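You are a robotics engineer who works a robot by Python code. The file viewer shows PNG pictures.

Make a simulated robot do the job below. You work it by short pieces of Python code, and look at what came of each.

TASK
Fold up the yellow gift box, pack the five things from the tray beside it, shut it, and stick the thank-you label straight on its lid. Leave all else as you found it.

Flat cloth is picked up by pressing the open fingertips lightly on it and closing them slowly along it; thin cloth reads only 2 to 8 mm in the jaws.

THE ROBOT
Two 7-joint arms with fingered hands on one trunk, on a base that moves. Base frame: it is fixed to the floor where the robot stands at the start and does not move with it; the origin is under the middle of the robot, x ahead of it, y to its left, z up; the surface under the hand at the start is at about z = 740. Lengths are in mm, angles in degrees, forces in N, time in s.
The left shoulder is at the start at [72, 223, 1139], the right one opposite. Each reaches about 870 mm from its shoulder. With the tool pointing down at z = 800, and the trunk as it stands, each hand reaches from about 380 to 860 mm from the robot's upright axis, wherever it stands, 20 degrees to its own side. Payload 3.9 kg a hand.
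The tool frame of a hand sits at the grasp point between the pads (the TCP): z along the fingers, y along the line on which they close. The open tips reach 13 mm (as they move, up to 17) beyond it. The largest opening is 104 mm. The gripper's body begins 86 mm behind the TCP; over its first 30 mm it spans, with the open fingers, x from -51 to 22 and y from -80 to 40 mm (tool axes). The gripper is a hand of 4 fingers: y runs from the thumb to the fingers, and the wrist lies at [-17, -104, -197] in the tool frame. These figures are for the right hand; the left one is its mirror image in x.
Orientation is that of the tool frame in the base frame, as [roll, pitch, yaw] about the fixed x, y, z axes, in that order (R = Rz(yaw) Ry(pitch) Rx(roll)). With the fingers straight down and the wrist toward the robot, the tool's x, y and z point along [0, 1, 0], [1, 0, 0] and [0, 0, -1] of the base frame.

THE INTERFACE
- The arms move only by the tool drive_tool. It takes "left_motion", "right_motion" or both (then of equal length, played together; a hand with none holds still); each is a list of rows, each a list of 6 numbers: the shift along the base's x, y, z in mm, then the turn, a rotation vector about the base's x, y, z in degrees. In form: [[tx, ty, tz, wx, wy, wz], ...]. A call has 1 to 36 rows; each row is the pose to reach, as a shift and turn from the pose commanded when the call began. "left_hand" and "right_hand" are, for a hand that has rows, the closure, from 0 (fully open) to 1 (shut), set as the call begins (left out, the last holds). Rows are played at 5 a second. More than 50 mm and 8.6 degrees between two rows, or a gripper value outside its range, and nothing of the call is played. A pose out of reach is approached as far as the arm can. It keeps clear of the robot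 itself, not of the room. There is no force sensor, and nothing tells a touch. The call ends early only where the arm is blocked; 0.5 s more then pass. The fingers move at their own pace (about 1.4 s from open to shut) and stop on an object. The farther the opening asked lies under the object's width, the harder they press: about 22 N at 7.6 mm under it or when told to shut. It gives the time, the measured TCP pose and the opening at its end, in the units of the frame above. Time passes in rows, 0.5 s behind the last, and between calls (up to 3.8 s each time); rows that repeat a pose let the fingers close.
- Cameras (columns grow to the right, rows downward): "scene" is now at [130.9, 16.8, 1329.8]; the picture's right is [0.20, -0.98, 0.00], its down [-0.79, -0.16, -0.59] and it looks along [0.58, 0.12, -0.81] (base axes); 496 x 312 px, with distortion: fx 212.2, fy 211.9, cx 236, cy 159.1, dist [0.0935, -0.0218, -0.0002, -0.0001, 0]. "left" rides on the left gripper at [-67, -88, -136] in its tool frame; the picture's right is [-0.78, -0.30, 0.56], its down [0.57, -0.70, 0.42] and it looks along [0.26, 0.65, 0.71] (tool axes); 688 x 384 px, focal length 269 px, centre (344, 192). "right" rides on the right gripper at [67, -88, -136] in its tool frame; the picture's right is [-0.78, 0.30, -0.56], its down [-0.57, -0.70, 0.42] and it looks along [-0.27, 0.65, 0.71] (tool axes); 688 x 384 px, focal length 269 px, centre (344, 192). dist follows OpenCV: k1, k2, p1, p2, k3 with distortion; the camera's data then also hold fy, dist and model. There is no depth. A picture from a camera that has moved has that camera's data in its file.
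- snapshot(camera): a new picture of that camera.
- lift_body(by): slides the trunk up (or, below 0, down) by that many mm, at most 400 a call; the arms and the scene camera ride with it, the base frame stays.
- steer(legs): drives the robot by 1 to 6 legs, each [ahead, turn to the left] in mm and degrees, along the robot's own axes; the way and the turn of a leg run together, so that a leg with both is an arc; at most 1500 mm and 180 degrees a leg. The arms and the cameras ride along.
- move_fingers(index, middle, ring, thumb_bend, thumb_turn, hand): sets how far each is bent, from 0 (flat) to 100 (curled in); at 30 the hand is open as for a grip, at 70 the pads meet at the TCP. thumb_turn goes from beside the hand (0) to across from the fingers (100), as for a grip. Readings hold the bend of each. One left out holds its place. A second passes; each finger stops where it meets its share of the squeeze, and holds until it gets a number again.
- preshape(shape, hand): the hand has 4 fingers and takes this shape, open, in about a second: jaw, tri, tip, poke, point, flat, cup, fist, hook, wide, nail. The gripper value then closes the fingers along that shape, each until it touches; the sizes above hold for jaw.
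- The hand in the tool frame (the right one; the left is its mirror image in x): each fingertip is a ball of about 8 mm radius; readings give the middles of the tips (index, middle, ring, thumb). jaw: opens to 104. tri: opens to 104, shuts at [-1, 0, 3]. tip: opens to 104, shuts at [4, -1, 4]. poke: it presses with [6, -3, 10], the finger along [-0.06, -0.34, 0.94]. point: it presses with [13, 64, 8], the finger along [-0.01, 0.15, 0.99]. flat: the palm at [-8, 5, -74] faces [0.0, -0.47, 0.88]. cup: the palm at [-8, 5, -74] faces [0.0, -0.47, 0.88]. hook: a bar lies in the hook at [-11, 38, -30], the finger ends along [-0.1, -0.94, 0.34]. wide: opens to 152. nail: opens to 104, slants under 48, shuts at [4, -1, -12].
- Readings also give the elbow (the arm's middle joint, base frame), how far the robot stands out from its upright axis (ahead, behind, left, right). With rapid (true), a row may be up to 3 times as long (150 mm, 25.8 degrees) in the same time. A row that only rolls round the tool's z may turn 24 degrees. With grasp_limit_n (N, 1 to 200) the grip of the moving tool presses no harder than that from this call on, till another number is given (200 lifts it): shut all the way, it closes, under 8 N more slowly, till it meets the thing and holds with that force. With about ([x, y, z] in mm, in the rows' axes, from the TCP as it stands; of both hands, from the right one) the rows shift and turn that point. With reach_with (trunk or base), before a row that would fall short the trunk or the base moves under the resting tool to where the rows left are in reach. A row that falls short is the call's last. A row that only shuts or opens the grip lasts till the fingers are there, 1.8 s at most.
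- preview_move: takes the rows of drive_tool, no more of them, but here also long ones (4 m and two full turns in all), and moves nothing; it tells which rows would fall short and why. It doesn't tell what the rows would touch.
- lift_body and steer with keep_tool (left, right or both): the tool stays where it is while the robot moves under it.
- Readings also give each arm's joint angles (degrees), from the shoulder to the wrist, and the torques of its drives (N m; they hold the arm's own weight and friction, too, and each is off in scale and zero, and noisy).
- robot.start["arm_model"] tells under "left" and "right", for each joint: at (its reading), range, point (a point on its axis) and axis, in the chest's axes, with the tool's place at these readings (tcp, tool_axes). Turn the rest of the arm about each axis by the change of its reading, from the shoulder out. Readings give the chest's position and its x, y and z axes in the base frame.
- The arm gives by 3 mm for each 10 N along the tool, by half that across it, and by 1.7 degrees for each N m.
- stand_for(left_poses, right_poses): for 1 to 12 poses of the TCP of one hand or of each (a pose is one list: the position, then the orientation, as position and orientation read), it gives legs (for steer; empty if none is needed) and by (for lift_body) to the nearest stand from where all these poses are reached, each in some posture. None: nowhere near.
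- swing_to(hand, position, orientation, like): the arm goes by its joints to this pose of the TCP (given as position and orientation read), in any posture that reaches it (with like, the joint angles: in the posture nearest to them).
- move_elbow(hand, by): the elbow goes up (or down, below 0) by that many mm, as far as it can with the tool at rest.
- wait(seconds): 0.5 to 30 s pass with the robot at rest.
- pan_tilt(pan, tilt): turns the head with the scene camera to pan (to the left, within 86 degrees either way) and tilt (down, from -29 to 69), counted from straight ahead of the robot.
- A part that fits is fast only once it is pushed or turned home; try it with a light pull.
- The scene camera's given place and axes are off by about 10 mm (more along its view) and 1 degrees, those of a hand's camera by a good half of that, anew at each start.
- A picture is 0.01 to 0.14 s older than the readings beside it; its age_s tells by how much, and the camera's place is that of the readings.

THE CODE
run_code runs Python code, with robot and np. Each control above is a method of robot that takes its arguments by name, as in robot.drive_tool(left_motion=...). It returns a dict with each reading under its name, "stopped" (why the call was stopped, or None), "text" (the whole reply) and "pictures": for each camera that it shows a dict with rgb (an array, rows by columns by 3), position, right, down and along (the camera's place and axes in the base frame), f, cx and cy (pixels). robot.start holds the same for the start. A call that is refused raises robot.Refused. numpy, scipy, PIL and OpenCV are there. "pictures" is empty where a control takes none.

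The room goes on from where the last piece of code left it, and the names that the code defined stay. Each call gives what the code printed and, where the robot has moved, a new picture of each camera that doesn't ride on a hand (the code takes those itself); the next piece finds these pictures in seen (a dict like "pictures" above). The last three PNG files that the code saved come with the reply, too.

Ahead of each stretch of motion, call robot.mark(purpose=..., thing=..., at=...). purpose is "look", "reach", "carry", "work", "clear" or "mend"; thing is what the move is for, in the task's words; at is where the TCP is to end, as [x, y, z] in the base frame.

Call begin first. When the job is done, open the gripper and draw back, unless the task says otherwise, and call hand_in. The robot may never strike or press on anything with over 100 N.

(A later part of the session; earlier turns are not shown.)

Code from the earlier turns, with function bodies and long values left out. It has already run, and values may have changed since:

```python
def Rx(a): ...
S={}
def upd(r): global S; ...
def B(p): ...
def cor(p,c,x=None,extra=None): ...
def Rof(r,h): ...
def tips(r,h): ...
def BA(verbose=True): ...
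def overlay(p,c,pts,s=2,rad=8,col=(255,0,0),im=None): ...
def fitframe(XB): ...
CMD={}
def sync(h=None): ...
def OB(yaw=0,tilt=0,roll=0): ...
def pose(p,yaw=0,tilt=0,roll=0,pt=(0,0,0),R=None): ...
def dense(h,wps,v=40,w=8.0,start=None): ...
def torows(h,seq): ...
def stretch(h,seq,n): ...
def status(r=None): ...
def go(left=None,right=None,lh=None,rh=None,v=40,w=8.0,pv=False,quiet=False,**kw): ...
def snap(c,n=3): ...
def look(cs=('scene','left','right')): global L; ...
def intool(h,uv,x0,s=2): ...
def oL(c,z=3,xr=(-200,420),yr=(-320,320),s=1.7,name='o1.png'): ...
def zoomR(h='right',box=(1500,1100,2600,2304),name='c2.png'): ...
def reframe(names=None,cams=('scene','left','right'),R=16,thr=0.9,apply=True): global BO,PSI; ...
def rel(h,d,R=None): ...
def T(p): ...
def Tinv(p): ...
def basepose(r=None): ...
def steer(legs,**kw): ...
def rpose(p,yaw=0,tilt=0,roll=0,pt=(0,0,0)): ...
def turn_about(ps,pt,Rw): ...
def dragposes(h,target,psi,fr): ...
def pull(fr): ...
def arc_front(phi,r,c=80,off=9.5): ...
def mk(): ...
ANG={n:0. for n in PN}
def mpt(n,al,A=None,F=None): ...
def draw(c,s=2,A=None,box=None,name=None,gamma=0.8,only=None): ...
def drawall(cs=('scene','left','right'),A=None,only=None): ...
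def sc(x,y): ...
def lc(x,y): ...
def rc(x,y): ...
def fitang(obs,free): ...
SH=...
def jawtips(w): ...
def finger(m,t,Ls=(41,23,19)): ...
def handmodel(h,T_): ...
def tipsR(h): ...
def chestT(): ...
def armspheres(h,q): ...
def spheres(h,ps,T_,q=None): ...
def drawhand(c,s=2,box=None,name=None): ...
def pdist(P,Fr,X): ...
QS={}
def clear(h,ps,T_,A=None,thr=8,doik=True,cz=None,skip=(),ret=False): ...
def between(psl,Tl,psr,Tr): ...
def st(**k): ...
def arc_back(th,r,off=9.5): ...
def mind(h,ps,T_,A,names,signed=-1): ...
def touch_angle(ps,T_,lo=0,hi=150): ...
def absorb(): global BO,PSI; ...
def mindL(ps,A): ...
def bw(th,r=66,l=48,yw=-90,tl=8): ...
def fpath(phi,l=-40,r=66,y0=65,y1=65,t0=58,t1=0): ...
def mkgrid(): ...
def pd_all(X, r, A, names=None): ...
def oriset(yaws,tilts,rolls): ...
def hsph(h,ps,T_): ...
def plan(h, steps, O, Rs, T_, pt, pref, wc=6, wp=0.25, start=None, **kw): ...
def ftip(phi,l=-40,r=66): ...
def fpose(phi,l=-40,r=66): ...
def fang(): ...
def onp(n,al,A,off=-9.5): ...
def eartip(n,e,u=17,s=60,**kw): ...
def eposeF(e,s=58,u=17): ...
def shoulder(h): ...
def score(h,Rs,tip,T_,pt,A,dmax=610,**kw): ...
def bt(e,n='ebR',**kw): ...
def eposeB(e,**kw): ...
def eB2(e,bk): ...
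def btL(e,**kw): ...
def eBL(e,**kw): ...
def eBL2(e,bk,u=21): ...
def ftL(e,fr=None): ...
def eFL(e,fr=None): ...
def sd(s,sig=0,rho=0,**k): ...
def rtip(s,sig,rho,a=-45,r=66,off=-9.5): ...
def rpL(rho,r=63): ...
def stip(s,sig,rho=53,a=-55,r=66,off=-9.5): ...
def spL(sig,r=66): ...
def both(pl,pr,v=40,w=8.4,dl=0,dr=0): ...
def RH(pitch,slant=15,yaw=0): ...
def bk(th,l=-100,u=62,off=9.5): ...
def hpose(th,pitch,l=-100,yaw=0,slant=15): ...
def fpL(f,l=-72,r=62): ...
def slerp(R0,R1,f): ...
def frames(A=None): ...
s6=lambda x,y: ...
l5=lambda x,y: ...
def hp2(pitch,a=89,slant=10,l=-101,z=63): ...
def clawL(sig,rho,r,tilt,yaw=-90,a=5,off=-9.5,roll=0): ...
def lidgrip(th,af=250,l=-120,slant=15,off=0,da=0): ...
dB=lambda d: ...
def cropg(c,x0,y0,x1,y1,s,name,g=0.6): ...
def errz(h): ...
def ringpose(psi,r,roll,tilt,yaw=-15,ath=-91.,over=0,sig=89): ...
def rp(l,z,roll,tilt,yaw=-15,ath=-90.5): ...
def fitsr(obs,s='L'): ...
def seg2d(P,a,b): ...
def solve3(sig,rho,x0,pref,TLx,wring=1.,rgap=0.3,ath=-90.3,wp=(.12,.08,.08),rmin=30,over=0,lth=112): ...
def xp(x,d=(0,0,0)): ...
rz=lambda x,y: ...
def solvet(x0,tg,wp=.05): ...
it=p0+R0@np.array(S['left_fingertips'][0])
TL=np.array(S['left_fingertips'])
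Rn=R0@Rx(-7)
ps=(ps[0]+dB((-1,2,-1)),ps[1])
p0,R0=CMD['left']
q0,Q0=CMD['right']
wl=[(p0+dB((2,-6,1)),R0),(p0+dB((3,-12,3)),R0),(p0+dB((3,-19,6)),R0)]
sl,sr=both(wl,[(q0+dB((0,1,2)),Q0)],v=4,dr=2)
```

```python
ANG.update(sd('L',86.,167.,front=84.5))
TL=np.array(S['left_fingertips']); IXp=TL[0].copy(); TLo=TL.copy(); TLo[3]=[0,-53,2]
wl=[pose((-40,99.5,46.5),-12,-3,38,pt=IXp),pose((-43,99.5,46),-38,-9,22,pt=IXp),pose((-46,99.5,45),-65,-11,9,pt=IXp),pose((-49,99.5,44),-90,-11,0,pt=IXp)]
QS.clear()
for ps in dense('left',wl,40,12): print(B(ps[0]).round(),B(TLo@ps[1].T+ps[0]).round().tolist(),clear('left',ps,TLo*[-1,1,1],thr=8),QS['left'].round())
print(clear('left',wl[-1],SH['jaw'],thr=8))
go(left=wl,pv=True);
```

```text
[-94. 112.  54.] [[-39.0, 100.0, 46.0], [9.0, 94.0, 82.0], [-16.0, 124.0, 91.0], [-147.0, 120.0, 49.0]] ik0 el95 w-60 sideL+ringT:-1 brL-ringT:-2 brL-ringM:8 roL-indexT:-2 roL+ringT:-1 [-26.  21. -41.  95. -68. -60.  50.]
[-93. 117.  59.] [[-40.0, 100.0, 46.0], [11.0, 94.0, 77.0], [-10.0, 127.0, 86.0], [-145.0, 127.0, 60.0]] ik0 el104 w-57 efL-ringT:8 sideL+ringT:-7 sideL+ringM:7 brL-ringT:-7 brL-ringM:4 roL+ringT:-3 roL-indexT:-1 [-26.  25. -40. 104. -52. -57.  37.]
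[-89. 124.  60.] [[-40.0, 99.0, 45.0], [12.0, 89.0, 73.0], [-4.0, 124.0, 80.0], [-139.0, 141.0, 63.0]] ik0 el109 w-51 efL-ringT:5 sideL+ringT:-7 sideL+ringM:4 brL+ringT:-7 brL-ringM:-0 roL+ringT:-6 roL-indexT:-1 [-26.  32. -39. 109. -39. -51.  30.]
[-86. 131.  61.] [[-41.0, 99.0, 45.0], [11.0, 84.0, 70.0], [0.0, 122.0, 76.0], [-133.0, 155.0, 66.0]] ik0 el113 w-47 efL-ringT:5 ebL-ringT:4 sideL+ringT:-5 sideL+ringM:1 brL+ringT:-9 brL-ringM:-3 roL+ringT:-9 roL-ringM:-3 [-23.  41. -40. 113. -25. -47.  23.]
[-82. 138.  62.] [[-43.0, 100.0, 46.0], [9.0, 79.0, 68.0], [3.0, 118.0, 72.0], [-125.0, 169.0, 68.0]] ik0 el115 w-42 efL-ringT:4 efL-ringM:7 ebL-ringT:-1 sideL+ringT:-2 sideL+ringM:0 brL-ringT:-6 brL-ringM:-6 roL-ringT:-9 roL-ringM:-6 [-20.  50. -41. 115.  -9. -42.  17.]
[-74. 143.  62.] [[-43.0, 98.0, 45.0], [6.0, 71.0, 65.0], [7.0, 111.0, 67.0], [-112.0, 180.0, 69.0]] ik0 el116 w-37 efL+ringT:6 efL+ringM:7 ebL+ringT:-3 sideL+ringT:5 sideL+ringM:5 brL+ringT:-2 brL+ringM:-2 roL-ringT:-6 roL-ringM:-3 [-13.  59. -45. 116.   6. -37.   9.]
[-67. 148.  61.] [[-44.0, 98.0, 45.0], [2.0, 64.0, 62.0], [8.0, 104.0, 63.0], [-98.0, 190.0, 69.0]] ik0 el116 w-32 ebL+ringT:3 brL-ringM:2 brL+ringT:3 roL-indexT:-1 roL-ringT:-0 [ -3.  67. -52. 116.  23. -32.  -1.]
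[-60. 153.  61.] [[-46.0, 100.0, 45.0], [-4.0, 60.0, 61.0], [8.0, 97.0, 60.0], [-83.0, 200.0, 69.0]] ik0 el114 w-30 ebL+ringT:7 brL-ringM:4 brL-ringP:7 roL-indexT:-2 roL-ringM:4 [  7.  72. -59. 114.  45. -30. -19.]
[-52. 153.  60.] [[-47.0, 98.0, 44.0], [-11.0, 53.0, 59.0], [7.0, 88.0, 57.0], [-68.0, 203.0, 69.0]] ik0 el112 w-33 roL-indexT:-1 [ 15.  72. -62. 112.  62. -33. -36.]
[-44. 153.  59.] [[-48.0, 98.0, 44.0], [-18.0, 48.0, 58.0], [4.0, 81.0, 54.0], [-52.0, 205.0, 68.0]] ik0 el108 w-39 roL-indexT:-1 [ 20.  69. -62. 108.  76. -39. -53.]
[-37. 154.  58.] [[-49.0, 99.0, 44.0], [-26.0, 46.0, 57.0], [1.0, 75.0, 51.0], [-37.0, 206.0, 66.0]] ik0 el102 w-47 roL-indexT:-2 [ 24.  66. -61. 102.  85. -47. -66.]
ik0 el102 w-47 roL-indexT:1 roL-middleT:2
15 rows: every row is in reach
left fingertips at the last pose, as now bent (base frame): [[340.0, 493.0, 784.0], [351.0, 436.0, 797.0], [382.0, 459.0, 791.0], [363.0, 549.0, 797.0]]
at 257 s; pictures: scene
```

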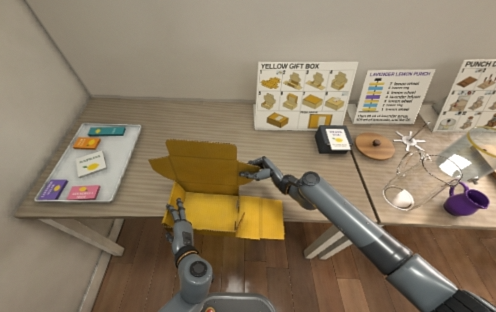

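```python
TLo[2]=[39,96,-23]
wl=[pose((-40,99.5,46.5),-15,0,48,pt=IXp),pose((-43,99.5,46),-40,-3,38,pt=IXp),pose((-45.5,99.5,45),-62,-7,22,pt=IXp),pose((-47.5,99.5,44.5),-78,-10,10,pt=IXp),pose((-49,99.5,44),-90,-11,0,pt=IXp)]
QS.clear()
for ps in dense('left',wl,40,12): print(B(ps[0]).round(),B(TLo@ps[1].T+ps[0]).round().tolist(),clear('left',ps,TLo*[-1,1,1],thr=9),QS['left'].round())
go(left=wl,pv=True);
```

```text
[-94. 114.  53.] [[-39.0, 99.0, 46.0], [7.0, 89.0, 83.0], [-2.0, 106.0, 106.0], [-146.0, 124.0, 48.0]] ik0 el92 w-61 front+palm:7 front+indexP:7 roL-indexT:-1 [-25.  22. -42.  92. -74. -61.  52.]
[-92. 119.  58.] [[-40.0, 99.0, 46.0], [8.0, 85.0, 79.0], [3.0, 103.0, 102.0], [-143.0, 134.0, 57.0]] ik0 el98 w-56 roL-indexT:-1 [-26.  26. -42.  98. -66. -56.  43.]
[-89. 126.  58.] [[-40.0, 99.0, 46.0], [7.0, 80.0, 77.0], [5.0, 99.0, 100.0], [-137.0, 148.0, 58.0]] ik0 el102 w-48 roL-indexT:-1 [-27.  32. -41. 102. -60. -48.  40.]
[-85. 133.  59.] [[-41.0, 99.0, 46.0], [4.0, 75.0, 76.0], [6.0, 96.0, 98.0], [-131.0, 161.0, 59.0]] ik0 el105 w-40 roL-indexT:-1 [-26.  39. -41. 105. -54. -40.  37.]
[-82. 139.  59.] [[-43.0, 100.0, 46.0], [0.0, 71.0, 76.0], [5.0, 92.0, 97.0], [-123.0, 173.0, 59.0]] ik0 el107 w-33 front+indexP:9 roL-indexT:-1 [-25.  46. -41. 107. -47. -33.  35.]
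[-76. 144.  59.] [[-43.0, 99.0, 45.0], [-1.0, 67.0, 73.0], [8.0, 88.0, 92.0], [-113.0, 182.0, 61.0]] ik0 el109 w-29 roL-indexT:-1 [-19.  56. -45. 109. -33. -29.  30.]
[-70. 148.  59.] [[-44.0, 99.0, 45.0], [-4.0, 63.0, 70.0], [9.0, 84.0, 88.0], [-102.0, 190.0, 63.0]] ik0 el110 w-24 roL-indexT:-1 [-11.  65. -52. 110. -21. -24.  27.]
[-65. 152.  59.] [[-46.0, 100.0, 45.0], [-7.0, 60.0, 69.0], [10.0, 80.0, 84.0], [-91.0, 197.0, 63.0]] ik0 el110 w-17 roL-indexT:-2 [  1.  72. -63. 110.  -8. -17.  22.]
[-57. 153.  60.] [[-46.0, 99.0, 44.0], [-11.0, 55.0, 65.0], [10.0, 72.0, 78.0], [-76.0, 202.0, 66.0]] ik0 el110 w-12 roL-indexT:-1 [ 23.  78. -84. 110.  10. -12.  14.]
[-49. 155.  60.] [[-47.0, 100.0, 44.0], [-16.0, 51.0, 62.0], [8.0, 66.0, 72.0], [-61.0, 206.0, 67.0]] ik0 el107 w-2 roL-indexT:-2 roL-indexM:9 [  54.   75. -117.  107.   21.   -2.   13.]
[-43. 154.  59.] [[-48.0, 99.0, 44.0], [-21.0, 48.0, 59.0], [6.0, 60.0, 67.0], [-49.0, 206.0, 67.0]] ik0 el101 w7 roL-indexT:-2 [  71.   67. -136.  101.   22.    7.   20.]
[-37. 154.  58.] [[-49.0, 99.0, 44.0], [-26.0, 46.0, 57.0], [2.0, 55.0, 63.0], [-37.0, 206.0, 66.0]] ik0 el93 w18 roL-indexT:-2 roL-indexM:9 [  77.   59. -144.   93.   12.   18.   34.]
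15 rows: every row is in reach
left fingertips at the last pose, as now bent (base frame): [[340.0, 493.0, 784.0], [351.0, 436.0, 797.0], [382.0, 459.0, 791.0], [363.0, 549.0, 797.0]]
at 257 s; pictures: scene
```

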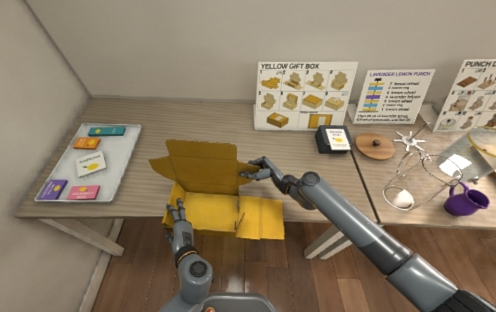

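```python
wl=[pose((-40,99.5,46.5),-15,-2,44,pt=IXp),pose((-43,99.5,46),-40,-7,27,pt=IXp),pose((-46,99.5,45),-64,-11,10,pt=IXp),pose((-49,99.5,44),-90,-10,-2,pt=IXp)]
QS.clear()
for ps in dense('left',wl,40,12): print(B(ps[0]).round(),B(TLo@ps[1].T+ps[0]).round().tolist(),clear('left',ps,TLo*[-1,1,1],thr=9),QS['left'].round())
r=go(left=wl,pv=True)
```

```text
[-94. 113.  54.] [[-39.0, 100.0, 46.0], [8.0, 91.0, 82.0], [-1.0, 108.0, 105.0], [-146.0, 123.0, 49.0]] ik0 el94 w-60 roL-indexT:-1 [-25.  22. -42.  94. -71. -60.  51.]
[-92. 119.  59.] [[-40.0, 100.0, 46.0], [10.0, 88.0, 78.0], [5.0, 108.0, 100.0], [-144.0, 132.0, 59.0]] ik0 el101 w-56 roL-indexT:-1 [-26.  26. -41. 101. -60. -56.  39.]
[-89. 126.  60.] [[-40.0, 99.0, 45.0], [10.0, 84.0, 74.0], [9.0, 105.0, 96.0], [-138.0, 146.0, 62.0]] ik0 el106 w-49 roL-indexT:-1 [-26.  33. -40. 106. -48. -49.  32.]
[-85. 133.  60.] [[-41.0, 99.0, 45.0], [9.0, 79.0, 72.0], [12.0, 102.0, 92.0], [-131.0, 159.0, 64.0]] ik0 el110 w-44 roL-indexT:-1 [-24.  41. -41. 110. -35. -44.  26.]
[-81. 140.  61.] [[-43.0, 100.0, 46.0], [6.0, 76.0, 71.0], [13.0, 99.0, 89.0], [-123.0, 172.0, 65.0]] ik0 el113 w-38 roL-indexT:-1 [-21.  51. -42. 113. -20. -38.  22.]
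[-74. 144.  61.] [[-43.0, 99.0, 45.0], [4.0, 69.0, 67.0], [16.0, 92.0, 82.0], [-111.0, 182.0, 67.0]] ik0 el115 w-34 roL-indexT:-1 [-13.  61. -48. 115.  -4. -34.  16.]
[-68. 148.  61.] [[-44.0, 98.0, 44.0], [1.0, 64.0, 64.0], [17.0, 86.0, 77.0], [-99.0, 191.0, 69.0]] ik0 el115 w-29 roL-indexT:-1 [ -2.  69. -56. 115.  15. -29.   6.]
[-61. 152.  61.] [[-46.0, 99.0, 45.0], [-4.0, 60.0, 62.0], [16.0, 80.0, 72.0], [-85.0, 199.0, 69.0]] ik0 el115 w-26 roL-indexT:-2 [ 11.  74. -65. 115.  38. -26.  -9.]
[-53. 153.  60.] [[-47.0, 98.0, 44.0], [-10.0, 53.0, 59.0], [13.0, 70.0, 68.0], [-69.0, 203.0, 68.0]] ik0 el112 w-28 roL-indexT:-1 [ 21.  74. -70. 112.  62. -28. -32.]
[-45. 153.  58.] [[-48.0, 98.0, 44.0], [-18.0, 48.0, 57.0], [9.0, 62.0, 64.0], [-53.0, 205.0, 66.0]] ik0 el107 w-36 roL-indexT:-1 [ 26.  71. -69. 107.  81. -36. -53.]
[-36. 154.  57.] [[-49.0, 100.0, 44.0], [-25.0, 46.0, 57.0], [3.0, 55.0, 62.0], [-36.0, 206.0, 64.0]] ik0 el100 w-46 roL-indexT:-2 roL-indexM:8 [ 29.  67. -67. 100.  91. -46. -68.]
15 rows: every row is in reach
left fingertips at the last pose, as now bent (base frame): [[340.0, 493.0, 784.0], [351.0, 436.0, 797.0], [382.0, 459.0, 790.0], [363.0, 549.0, 795.0]]
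at 257 s; pictures: scene
```

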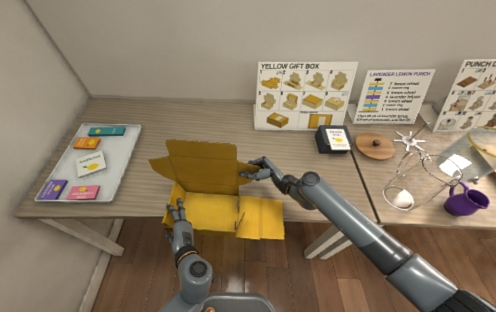

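```python
robot.mark(purpose='mend',thing='left wall and roll-over flap of the gift box',at=wl[-1][0].tolist())
upd(robot.move_fingers(hand='left',ring=0,thumb_bend=40)); print(np.array(S['left_fingertips']),S['left_bend'])
go(left=wl,v=30); print(np.array(S['left_fingertips']))
look(); drawall(('scene','left')); cropg('right',200,280,350,384,7.5,'right.png')
```

```text
[[-11.8  54.1   4.1]
 [ 10.8 106.  -19.2]
 [ 38.7  97.1 -24.1]
 [ -0.7 -39.6   4.3]] [33.0, 0.0, 0.0, 35.0, 99.0]
t 261.4 rows 15 chest z 1327.3
 left B=[-36.8 151.8  57.9] err=[-0.5 -2.   1. ] rot=[-0.2  0.1 -0.1] w=92.5 fingers bend=[35.0, 0.0, 0.0, 17.0, 99.0]
   q=[32.7, 67.5, -71.5, 100.2, 93.7, -44.1, -67.8] tq=[10.29, 10.73, 6.36, 1.35, -0.44, -0.52, -0.15]
   tipsB=[[-48.5, 104.2, 43.9], [-26.2, 44.1, 58.4], [2.0, 52.0, 63.7], [-34.3, 208.2, 65.1]]
 right B=[  87.5 -120.   174.6] err=[1.  2.9 2.7] rot=[ 0.1 -0.  -0.4] w=0.2 jaw bend=[70.0, 71.0, 71.0, 68.0, 100.0]
   q=[7.1, 32.3, -34.0, 93.8, 109.3, -20.7, -1.2] tq=[6.54, 3.53, 2.77, 2.41, -0.69, 0.02, -0.55]
   tipsB=[[90.3, -114.3, 180.3], [89.6, -118.4, 163.4], [91.2, -127.5, 146.0], [78.0, -119.5, 174.4]]
[[-11.1  49.4   6.1]
 [ 10.8 106.  -19.2]
 [ 38.7  97.1 -24.1]
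 [  2.1 -56.8   2.4]]
at 261 s; pictures: scene, scene.png, left.png, right.png
```

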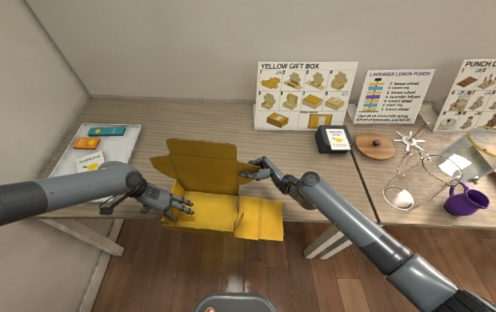

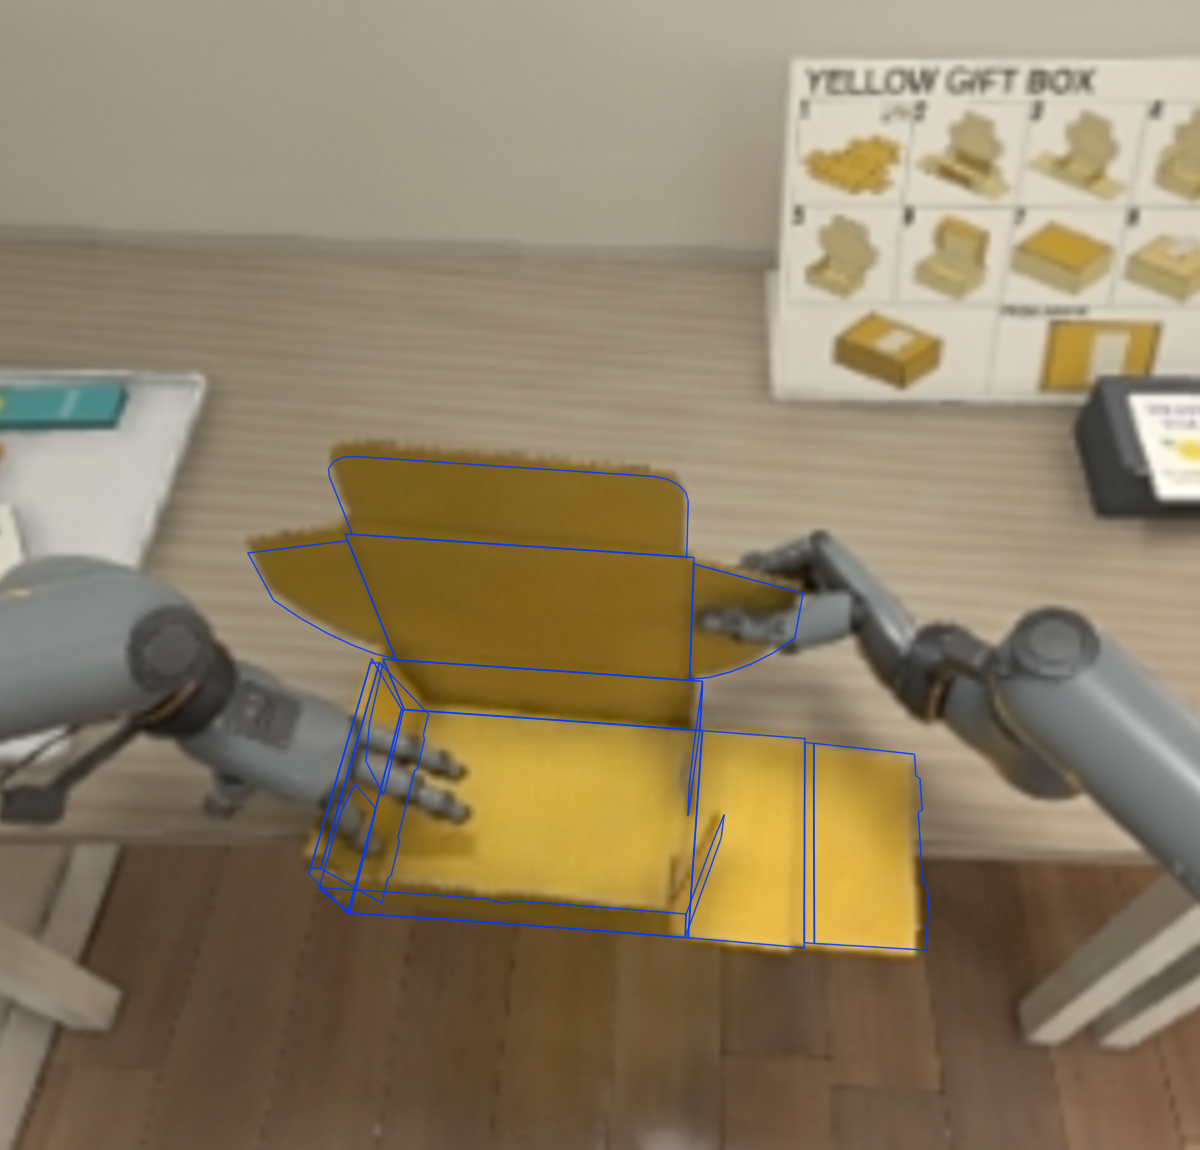

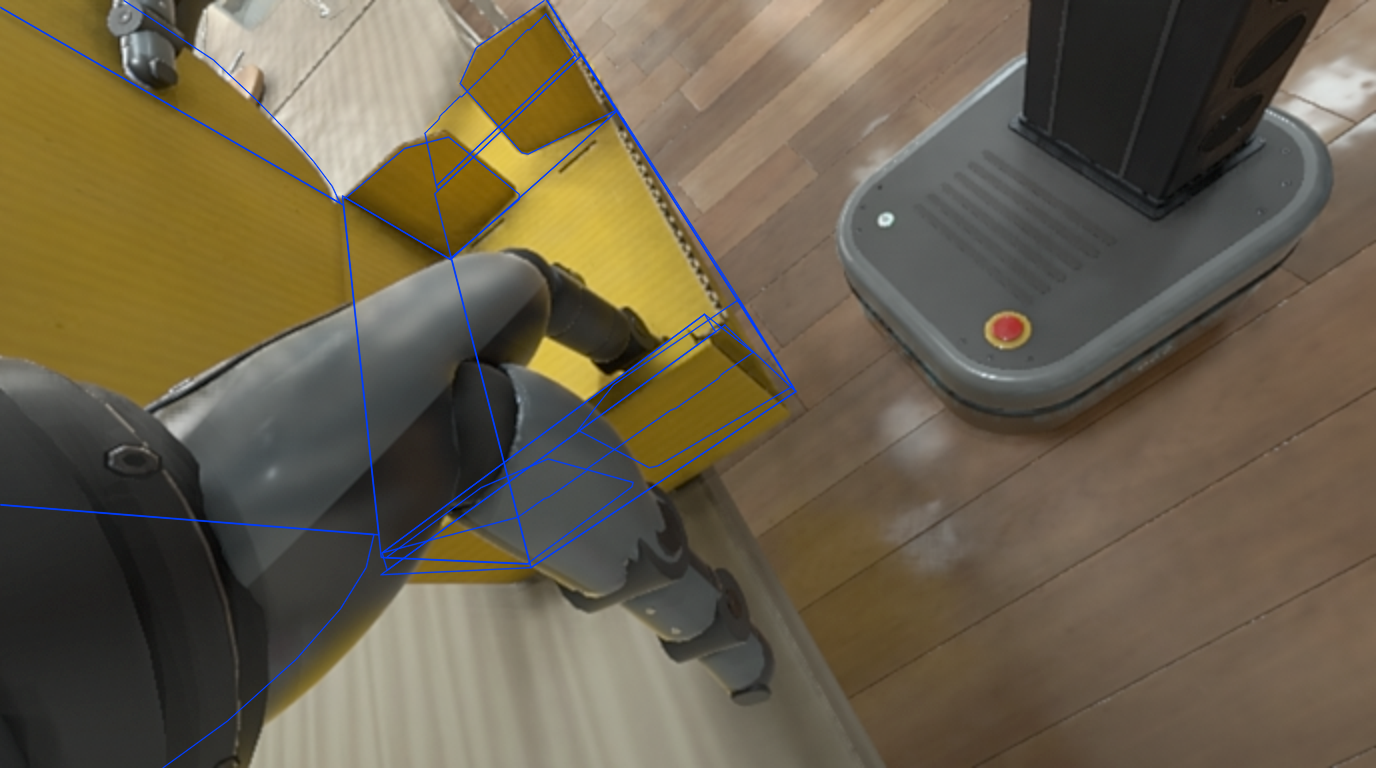

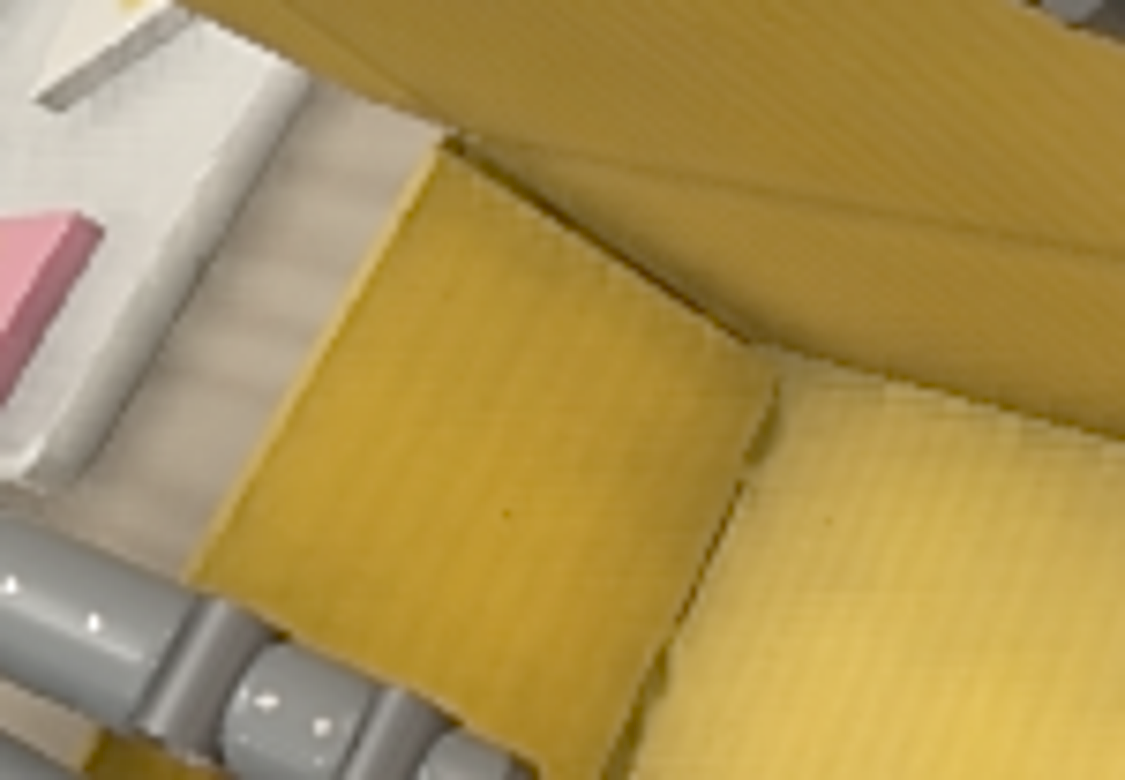

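```python
ANG.update(sd('L',86.,171.))
fitang([(lc(789,415),'floor',(-79,120)),(lc(451,259),'floor',(79,-118)),(lc(343,199),'back',(158,-118)),(lc(712,338),'sideL',(-79,201)),(lc(725,316),'front',(-158,118)),(lc(545,3),'front',(-158,-118)),
 (sc(917,955),'roR',(-73,-286)),(sc(796,952),'sideR',(-79,-201)),(sc(680,910),'front',(-158,-118)),(sc(247,541),'dustL',(281,179)),(sc(306,856),'sideL',(-79,201)),
 (rz(775,378),'roL',(73,286)),(rz(443,140),'sideL',(79,201))],['da','dl','dpsi','front','back','sideL','roL'])
absorb(); status(); drawall(('scene','left'))
```

```text
{'da': 3.1, 'dl': 3.6, 'dpsi': -1.3, 'front': 85.1, 'back': 88.9, 'sideL': 88.6, 'roL': 88.0} res px [ 0.6 -3.4  0.3  1.4 -0.7 -0.6 -0.5  0.8  0.9  2.2 -0.3 -1.2  0.5 -0.1
  0.  -0.6 -0.6  0.2  0.4  0.3  0.5  1.6  0.1 -0.7  1.2  0.2]
box T [304.6 442.  739. ] -4.6
 left B=[-43.2 147.3  57.9] err=[-0.5 -2.   1. ] rot=[-0.2  0.1 -0.1] w=92.5 fingers bend=[35.0, 0.0, 0.0, 17.0, 99.0]
   q=[32.7, 67.5, -71.5, 100.2, 93.7, -44.1, -67.8] tq=[10.29, 10.73, 6.36, 1.35, -0.44, -0.52, -0.15]
   tipsB=[[-53.9, 99.5, 43.9], [-30.2, 39.9, 58.4], [-2.2, 48.4, 63.7], [-42.0, 203.7, 65.1]]
 right B=[  87.2 -121.6  174.6] err=[0.9 2.9 2.7] rot=[ 0.1 -0.  -0.4] w=0.2 jaw bend=[70.0, 71.0, 71.0, 68.0, 100.0]
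   q=[7.1, 32.3, -34.0, 93.8, 109.3, -20.7, -1.2] tq=[6.54, 3.53, 2.77, 2.41, -0.69, 0.02, -0.55]
   tipsB=[[89.8, -115.8, 180.3], [89.2, -120.0, 163.4], [91.0, -129.0, 146.0], [77.7, -121.3, 174.4]]
at 261 s; pictures: scene.png, left.png
```

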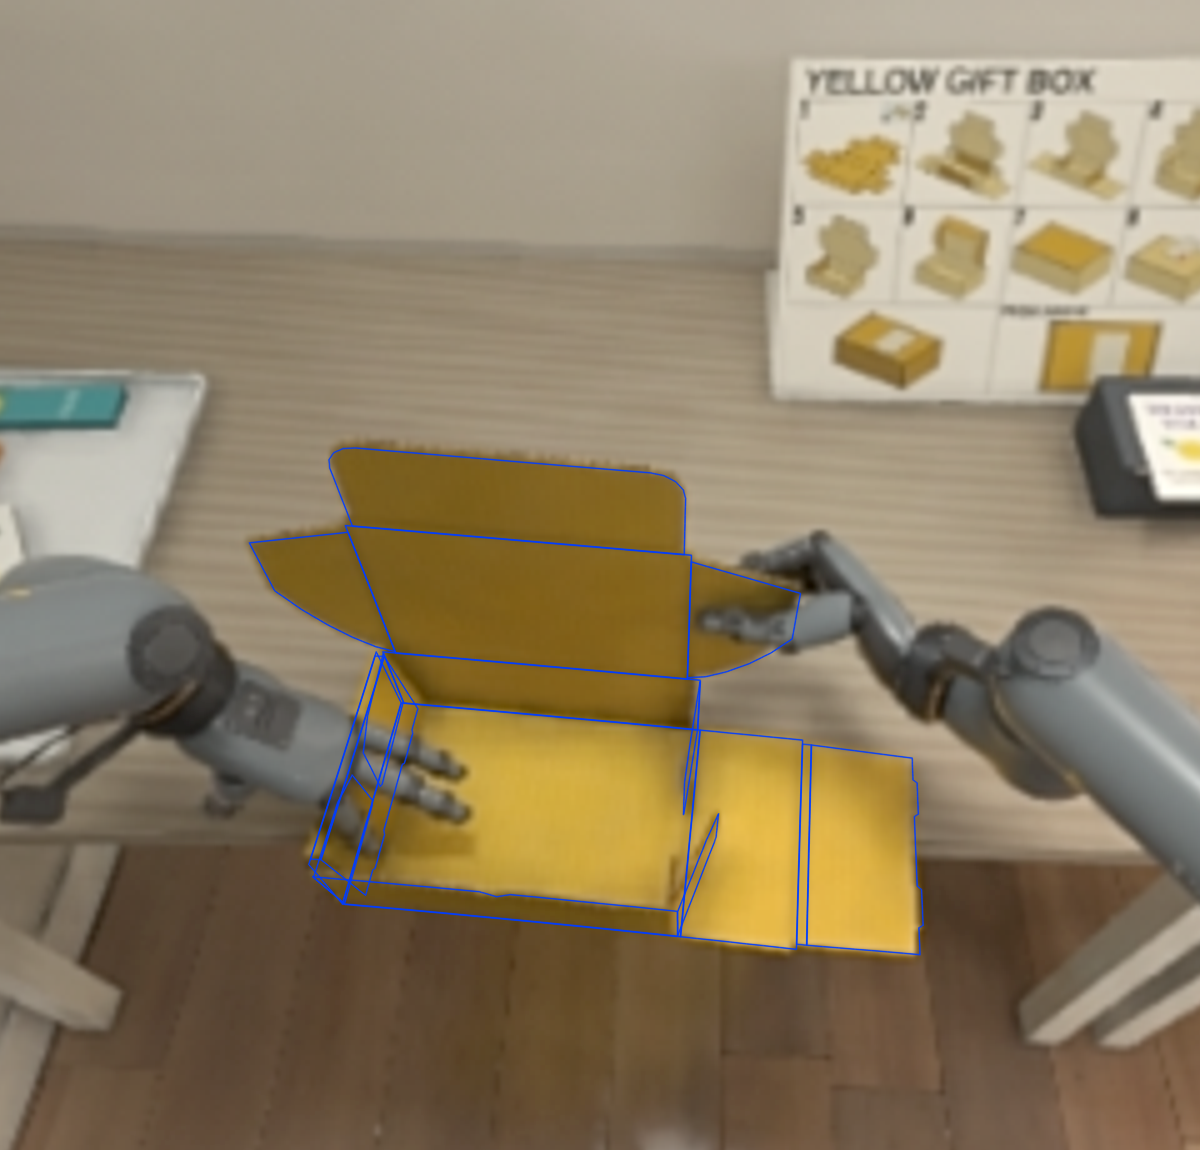

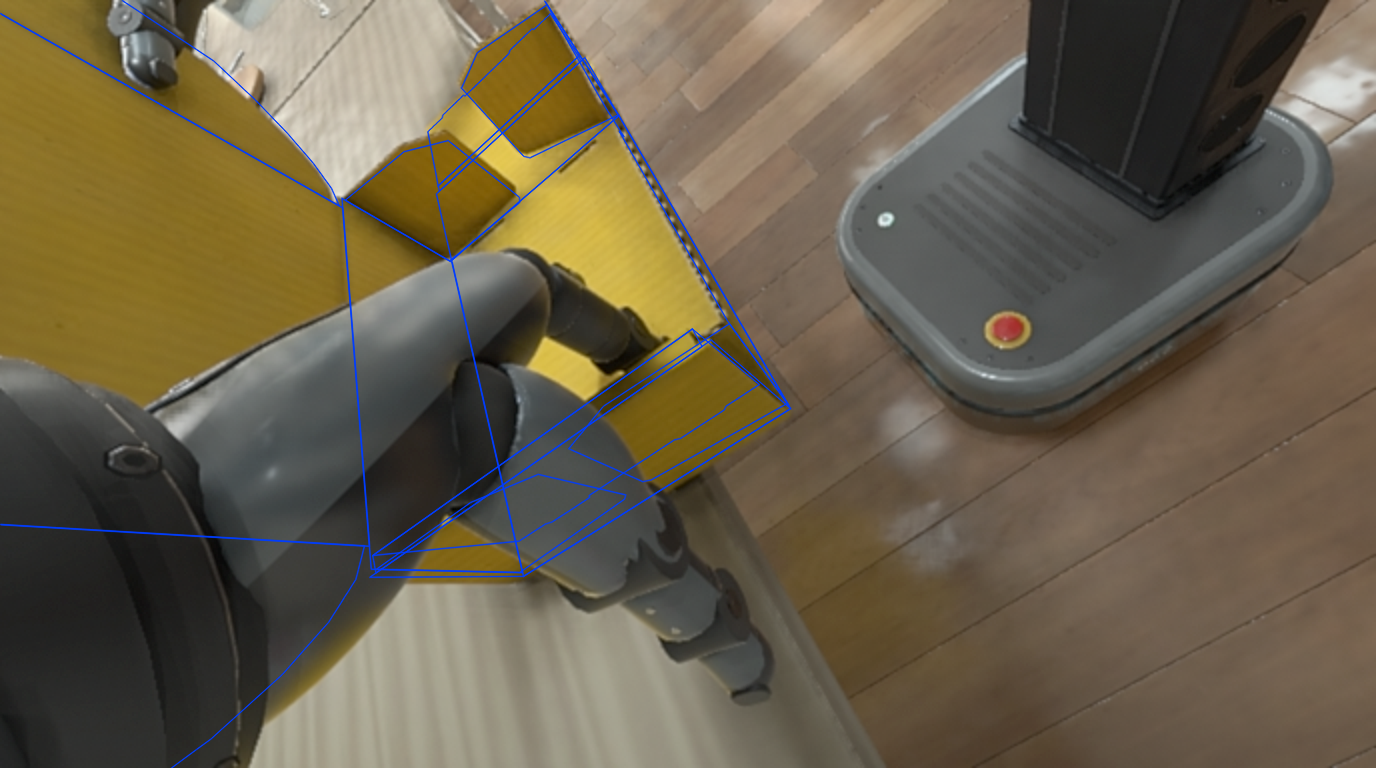

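```python
pf=pose((-42,118.5,32),-90,0,0)
robot.mark(purpose='work',thing='left wall and roll-over flap of the gift box, tabs into the slots',at=pf[0].tolist())
upd(robot.preshape(shape='jaw',hand='left')); print(np.array(S['left_fingertips']))
p0,R0=CMD['left']
rows=dense('left',[pf],7,8); print(len(rows))
go(left=rows+[pf]*3,v=50,lh=1.0,grasp_limit_n=200); print(np.array(S['left_fingertips']))
ANG.update(sd('L',90.,180.))
look(); drawall(('scene','left')); cropg('right',200,280,350,384,7.5,'right.png')
```

```text
[[-11.3  60.2   1.6]
 [ 11.4  64.1   2.9]
 [ 34.9  63.   -1.2]
 [ -0.6 -58.5   1. ]]
6
t 264.6 rows 9 chest z 1329.2
 left B=[-43.6 119.5  32. ] err=[-1.6  1.   0. ] rot=[ 0.2  0.2 -0. ] w=55.9 jaw bend=[38.0, 37.0, 33.0, 77.0, 100.0]
   q=[28.9, 62.1, -67.7, 92.3, 106.4, -43.0, -84.4] tq=[12.56, 6.05, 9.2, 5.46, 1.1, 0.62, -0.15]
   tipsB=[[-54.5, 72.3, 26.0], [-32.4, 67.9, 26.2], [-9.4, 63.5, 30.9], [-45.6, 122.8, 34.1]]
 right B=[  88.5 -124.8  173.4] err=[ 2.2 -0.3  1.5] rot=[-0.1 -0.3 -0.6] w=0.2 jaw bend=[70.0, 71.0, 71.0, 68.0, 100.0]
   q=[7.0, 32.4, -33.6, 93.6, 109.5, -21.0, -1.5] tq=[6.46, 1.28, 0.34, 4.13, -0.12, -0.77, -0.49]
   tipsB=[[91.1, -119.0, 179.1], [90.5, -123.2, 162.2], [93.9, -131.3, 144.2], [79.0, -124.5, 173.1]]
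[[-10.9  47.2   5.9]
 [ 11.2  51.6   5.6]
 [ 34.2  56.    0.8]
 [ -2.   -3.3  -2.1]]
at 265 s; pictures: scene, scene.png, left.png, right.png
```

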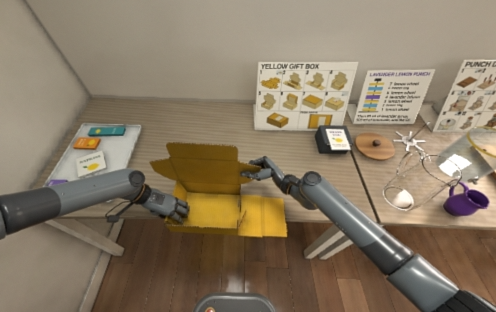

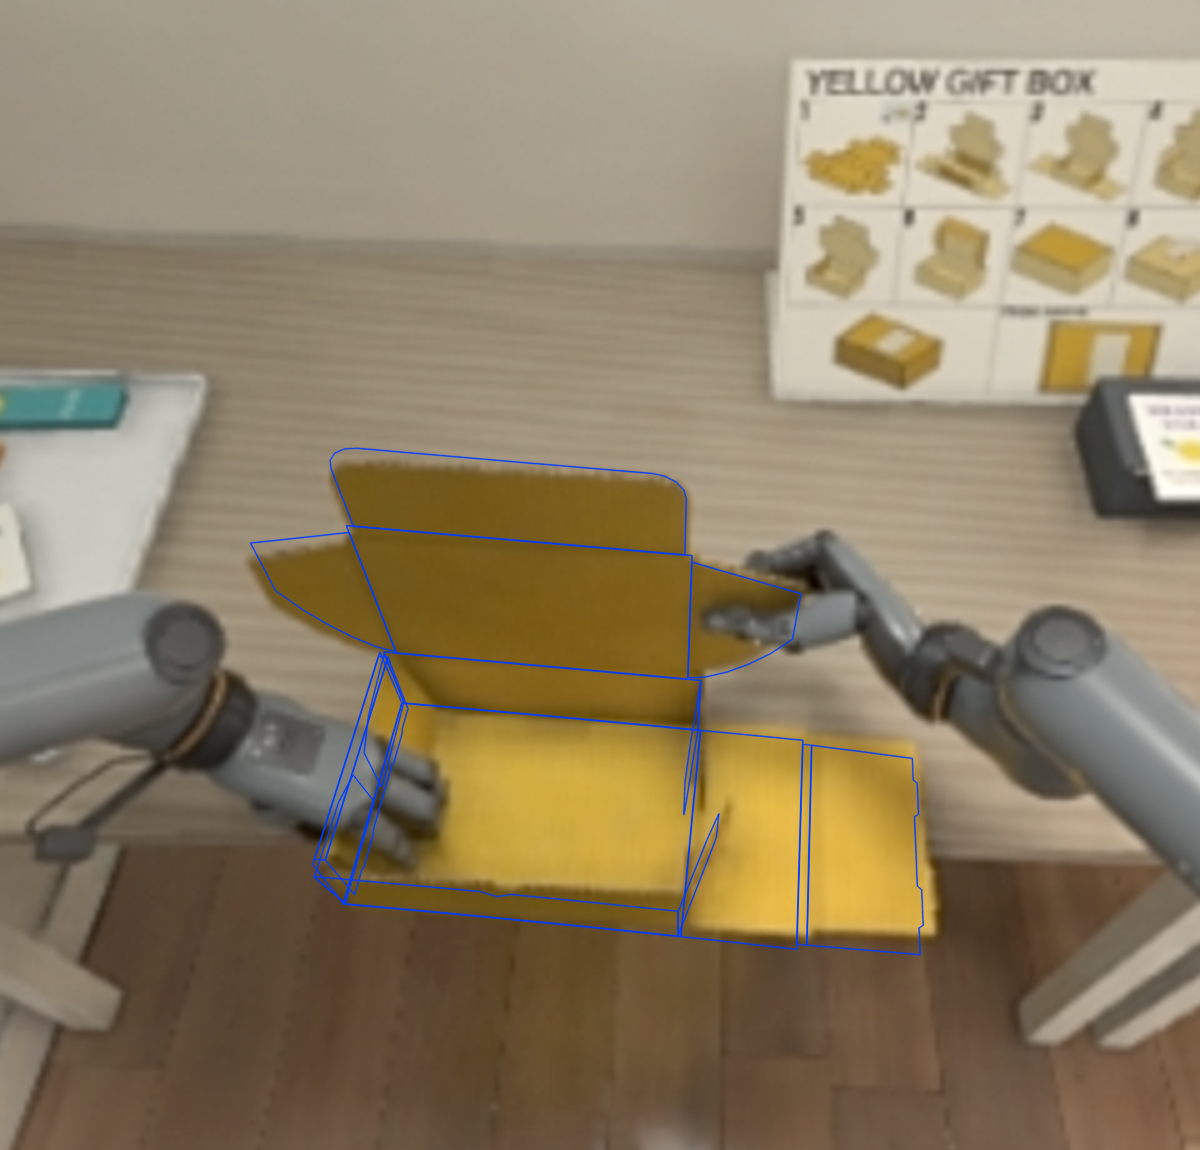

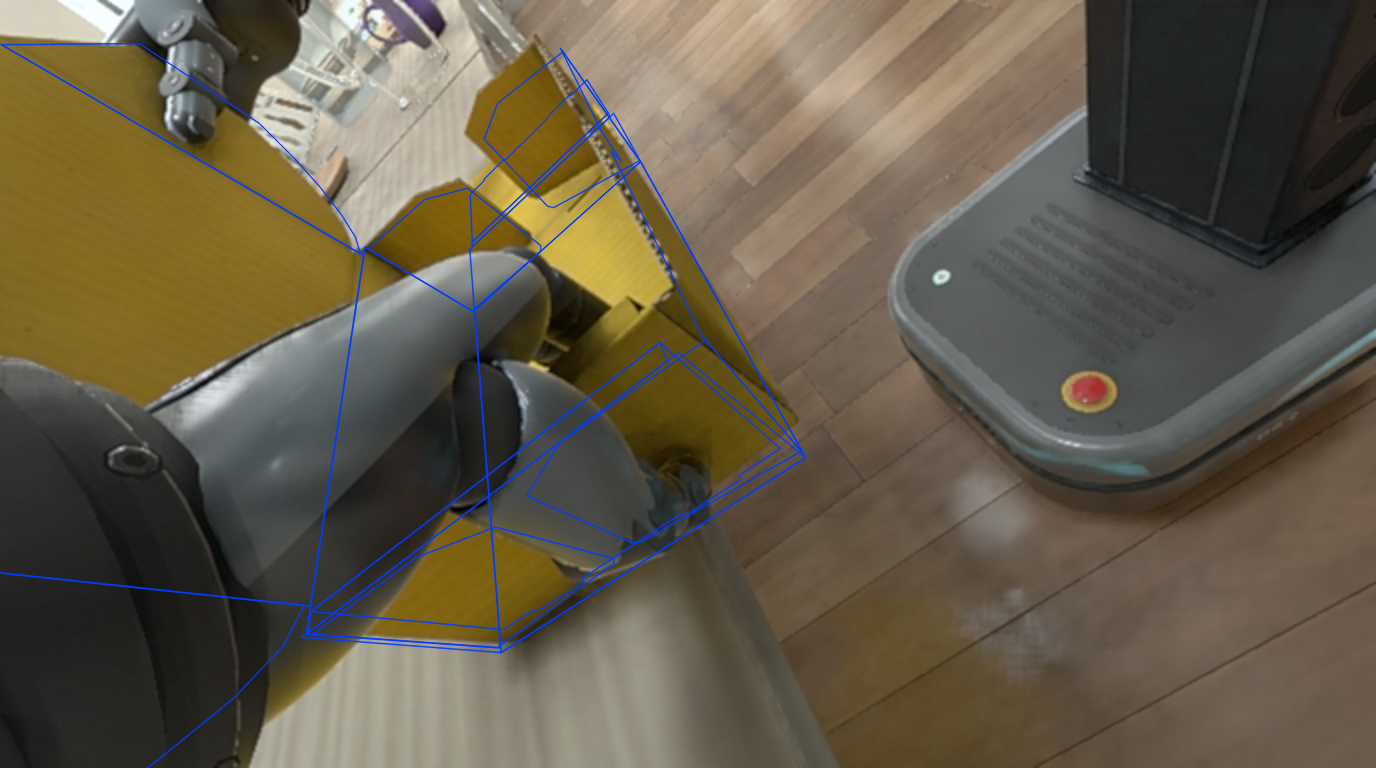

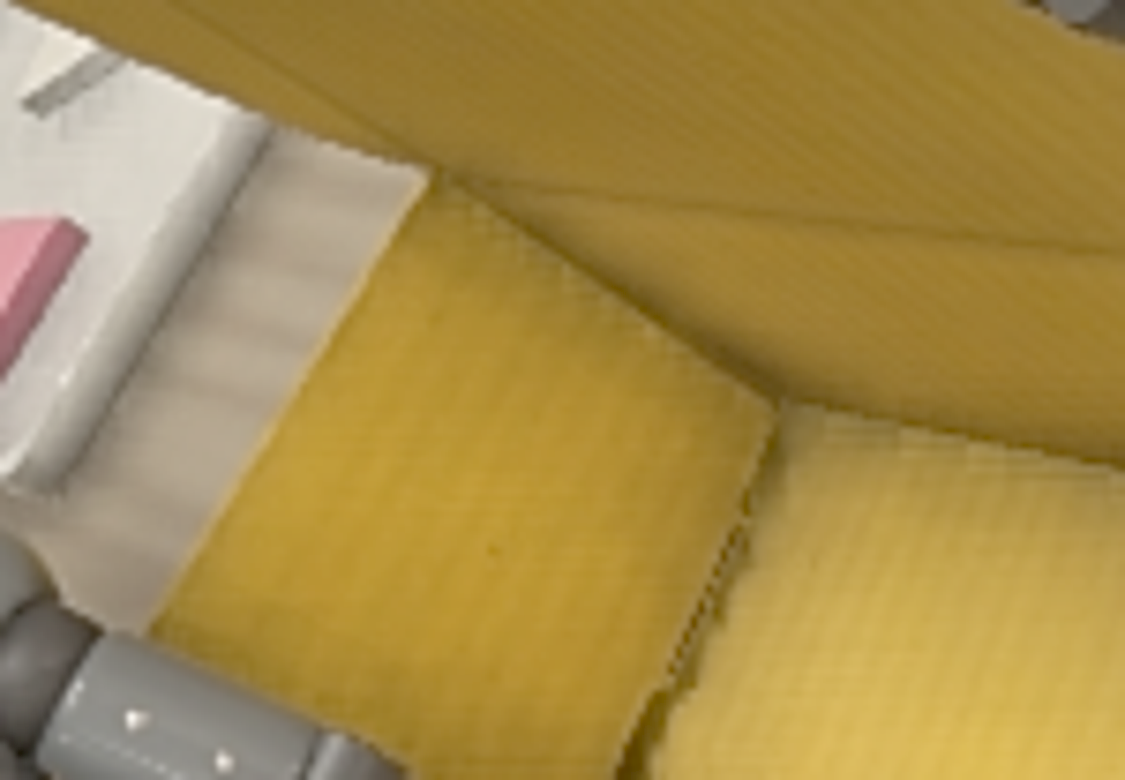

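```python
r=upd(robot.wait(seconds=0.5)); status(); print(np.array(S['left_fingertips']))
look(); cropg('left',250,100,450,340,4.5,'left.png'); cropg('right',200,280,350,384,7.5,'right.png'); cropg('scene',145,165,225,245,12,'scene.png')
```

```text
left B=[-45.  120.1  31. ] err=[-3.   1.6 -1. ] rot=[ 0.2  0.3 -0. ] w=48.0 jaw bend=[42.0, 42.0, 37.0, 73.0, 100.0]
   q=[28.8, 62.1, -67.7, 92.3, 106.4, -43.1, -84.5] tq=[13.34, 5.56, 9.72, 6.34, 1.06, 0.98, -0.1]
   tipsB=[[-54.9, 78.5, 23.8], [-33.4, 75.8, 26.9], [-11.2, 69.2, 29.6], [-45.8, 120.4, 31.5]]
 right B=[  88.9 -127.   171.9] err=[ 2.7 -2.6  0. ] rot=[-0.1 -0.4 -0.5] w=0.2 jaw bend=[70.0, 71.0, 71.0, 68.0, 100.0]
   q=[6.9, 32.4, -33.5, 93.6, 109.5, -21.1, -1.7] tq=[6.76, 1.01, 0.28, 4.29, -0.21, -0.73, -0.46]
   tipsB=[[91.6, -121.2, 177.6], [92.7, -125.2, 160.5], [94.4, -133.5, 142.7], [79.4, -126.8, 171.6]]
[[-9.9 41.6  7.1]
 [11.6 44.3  3.9]
 [33.8 50.8  1. ]
 [-0.8 -0.3 -0.5]]
at 266 s; pictures: scene, left.png, right.png, scene.png
```

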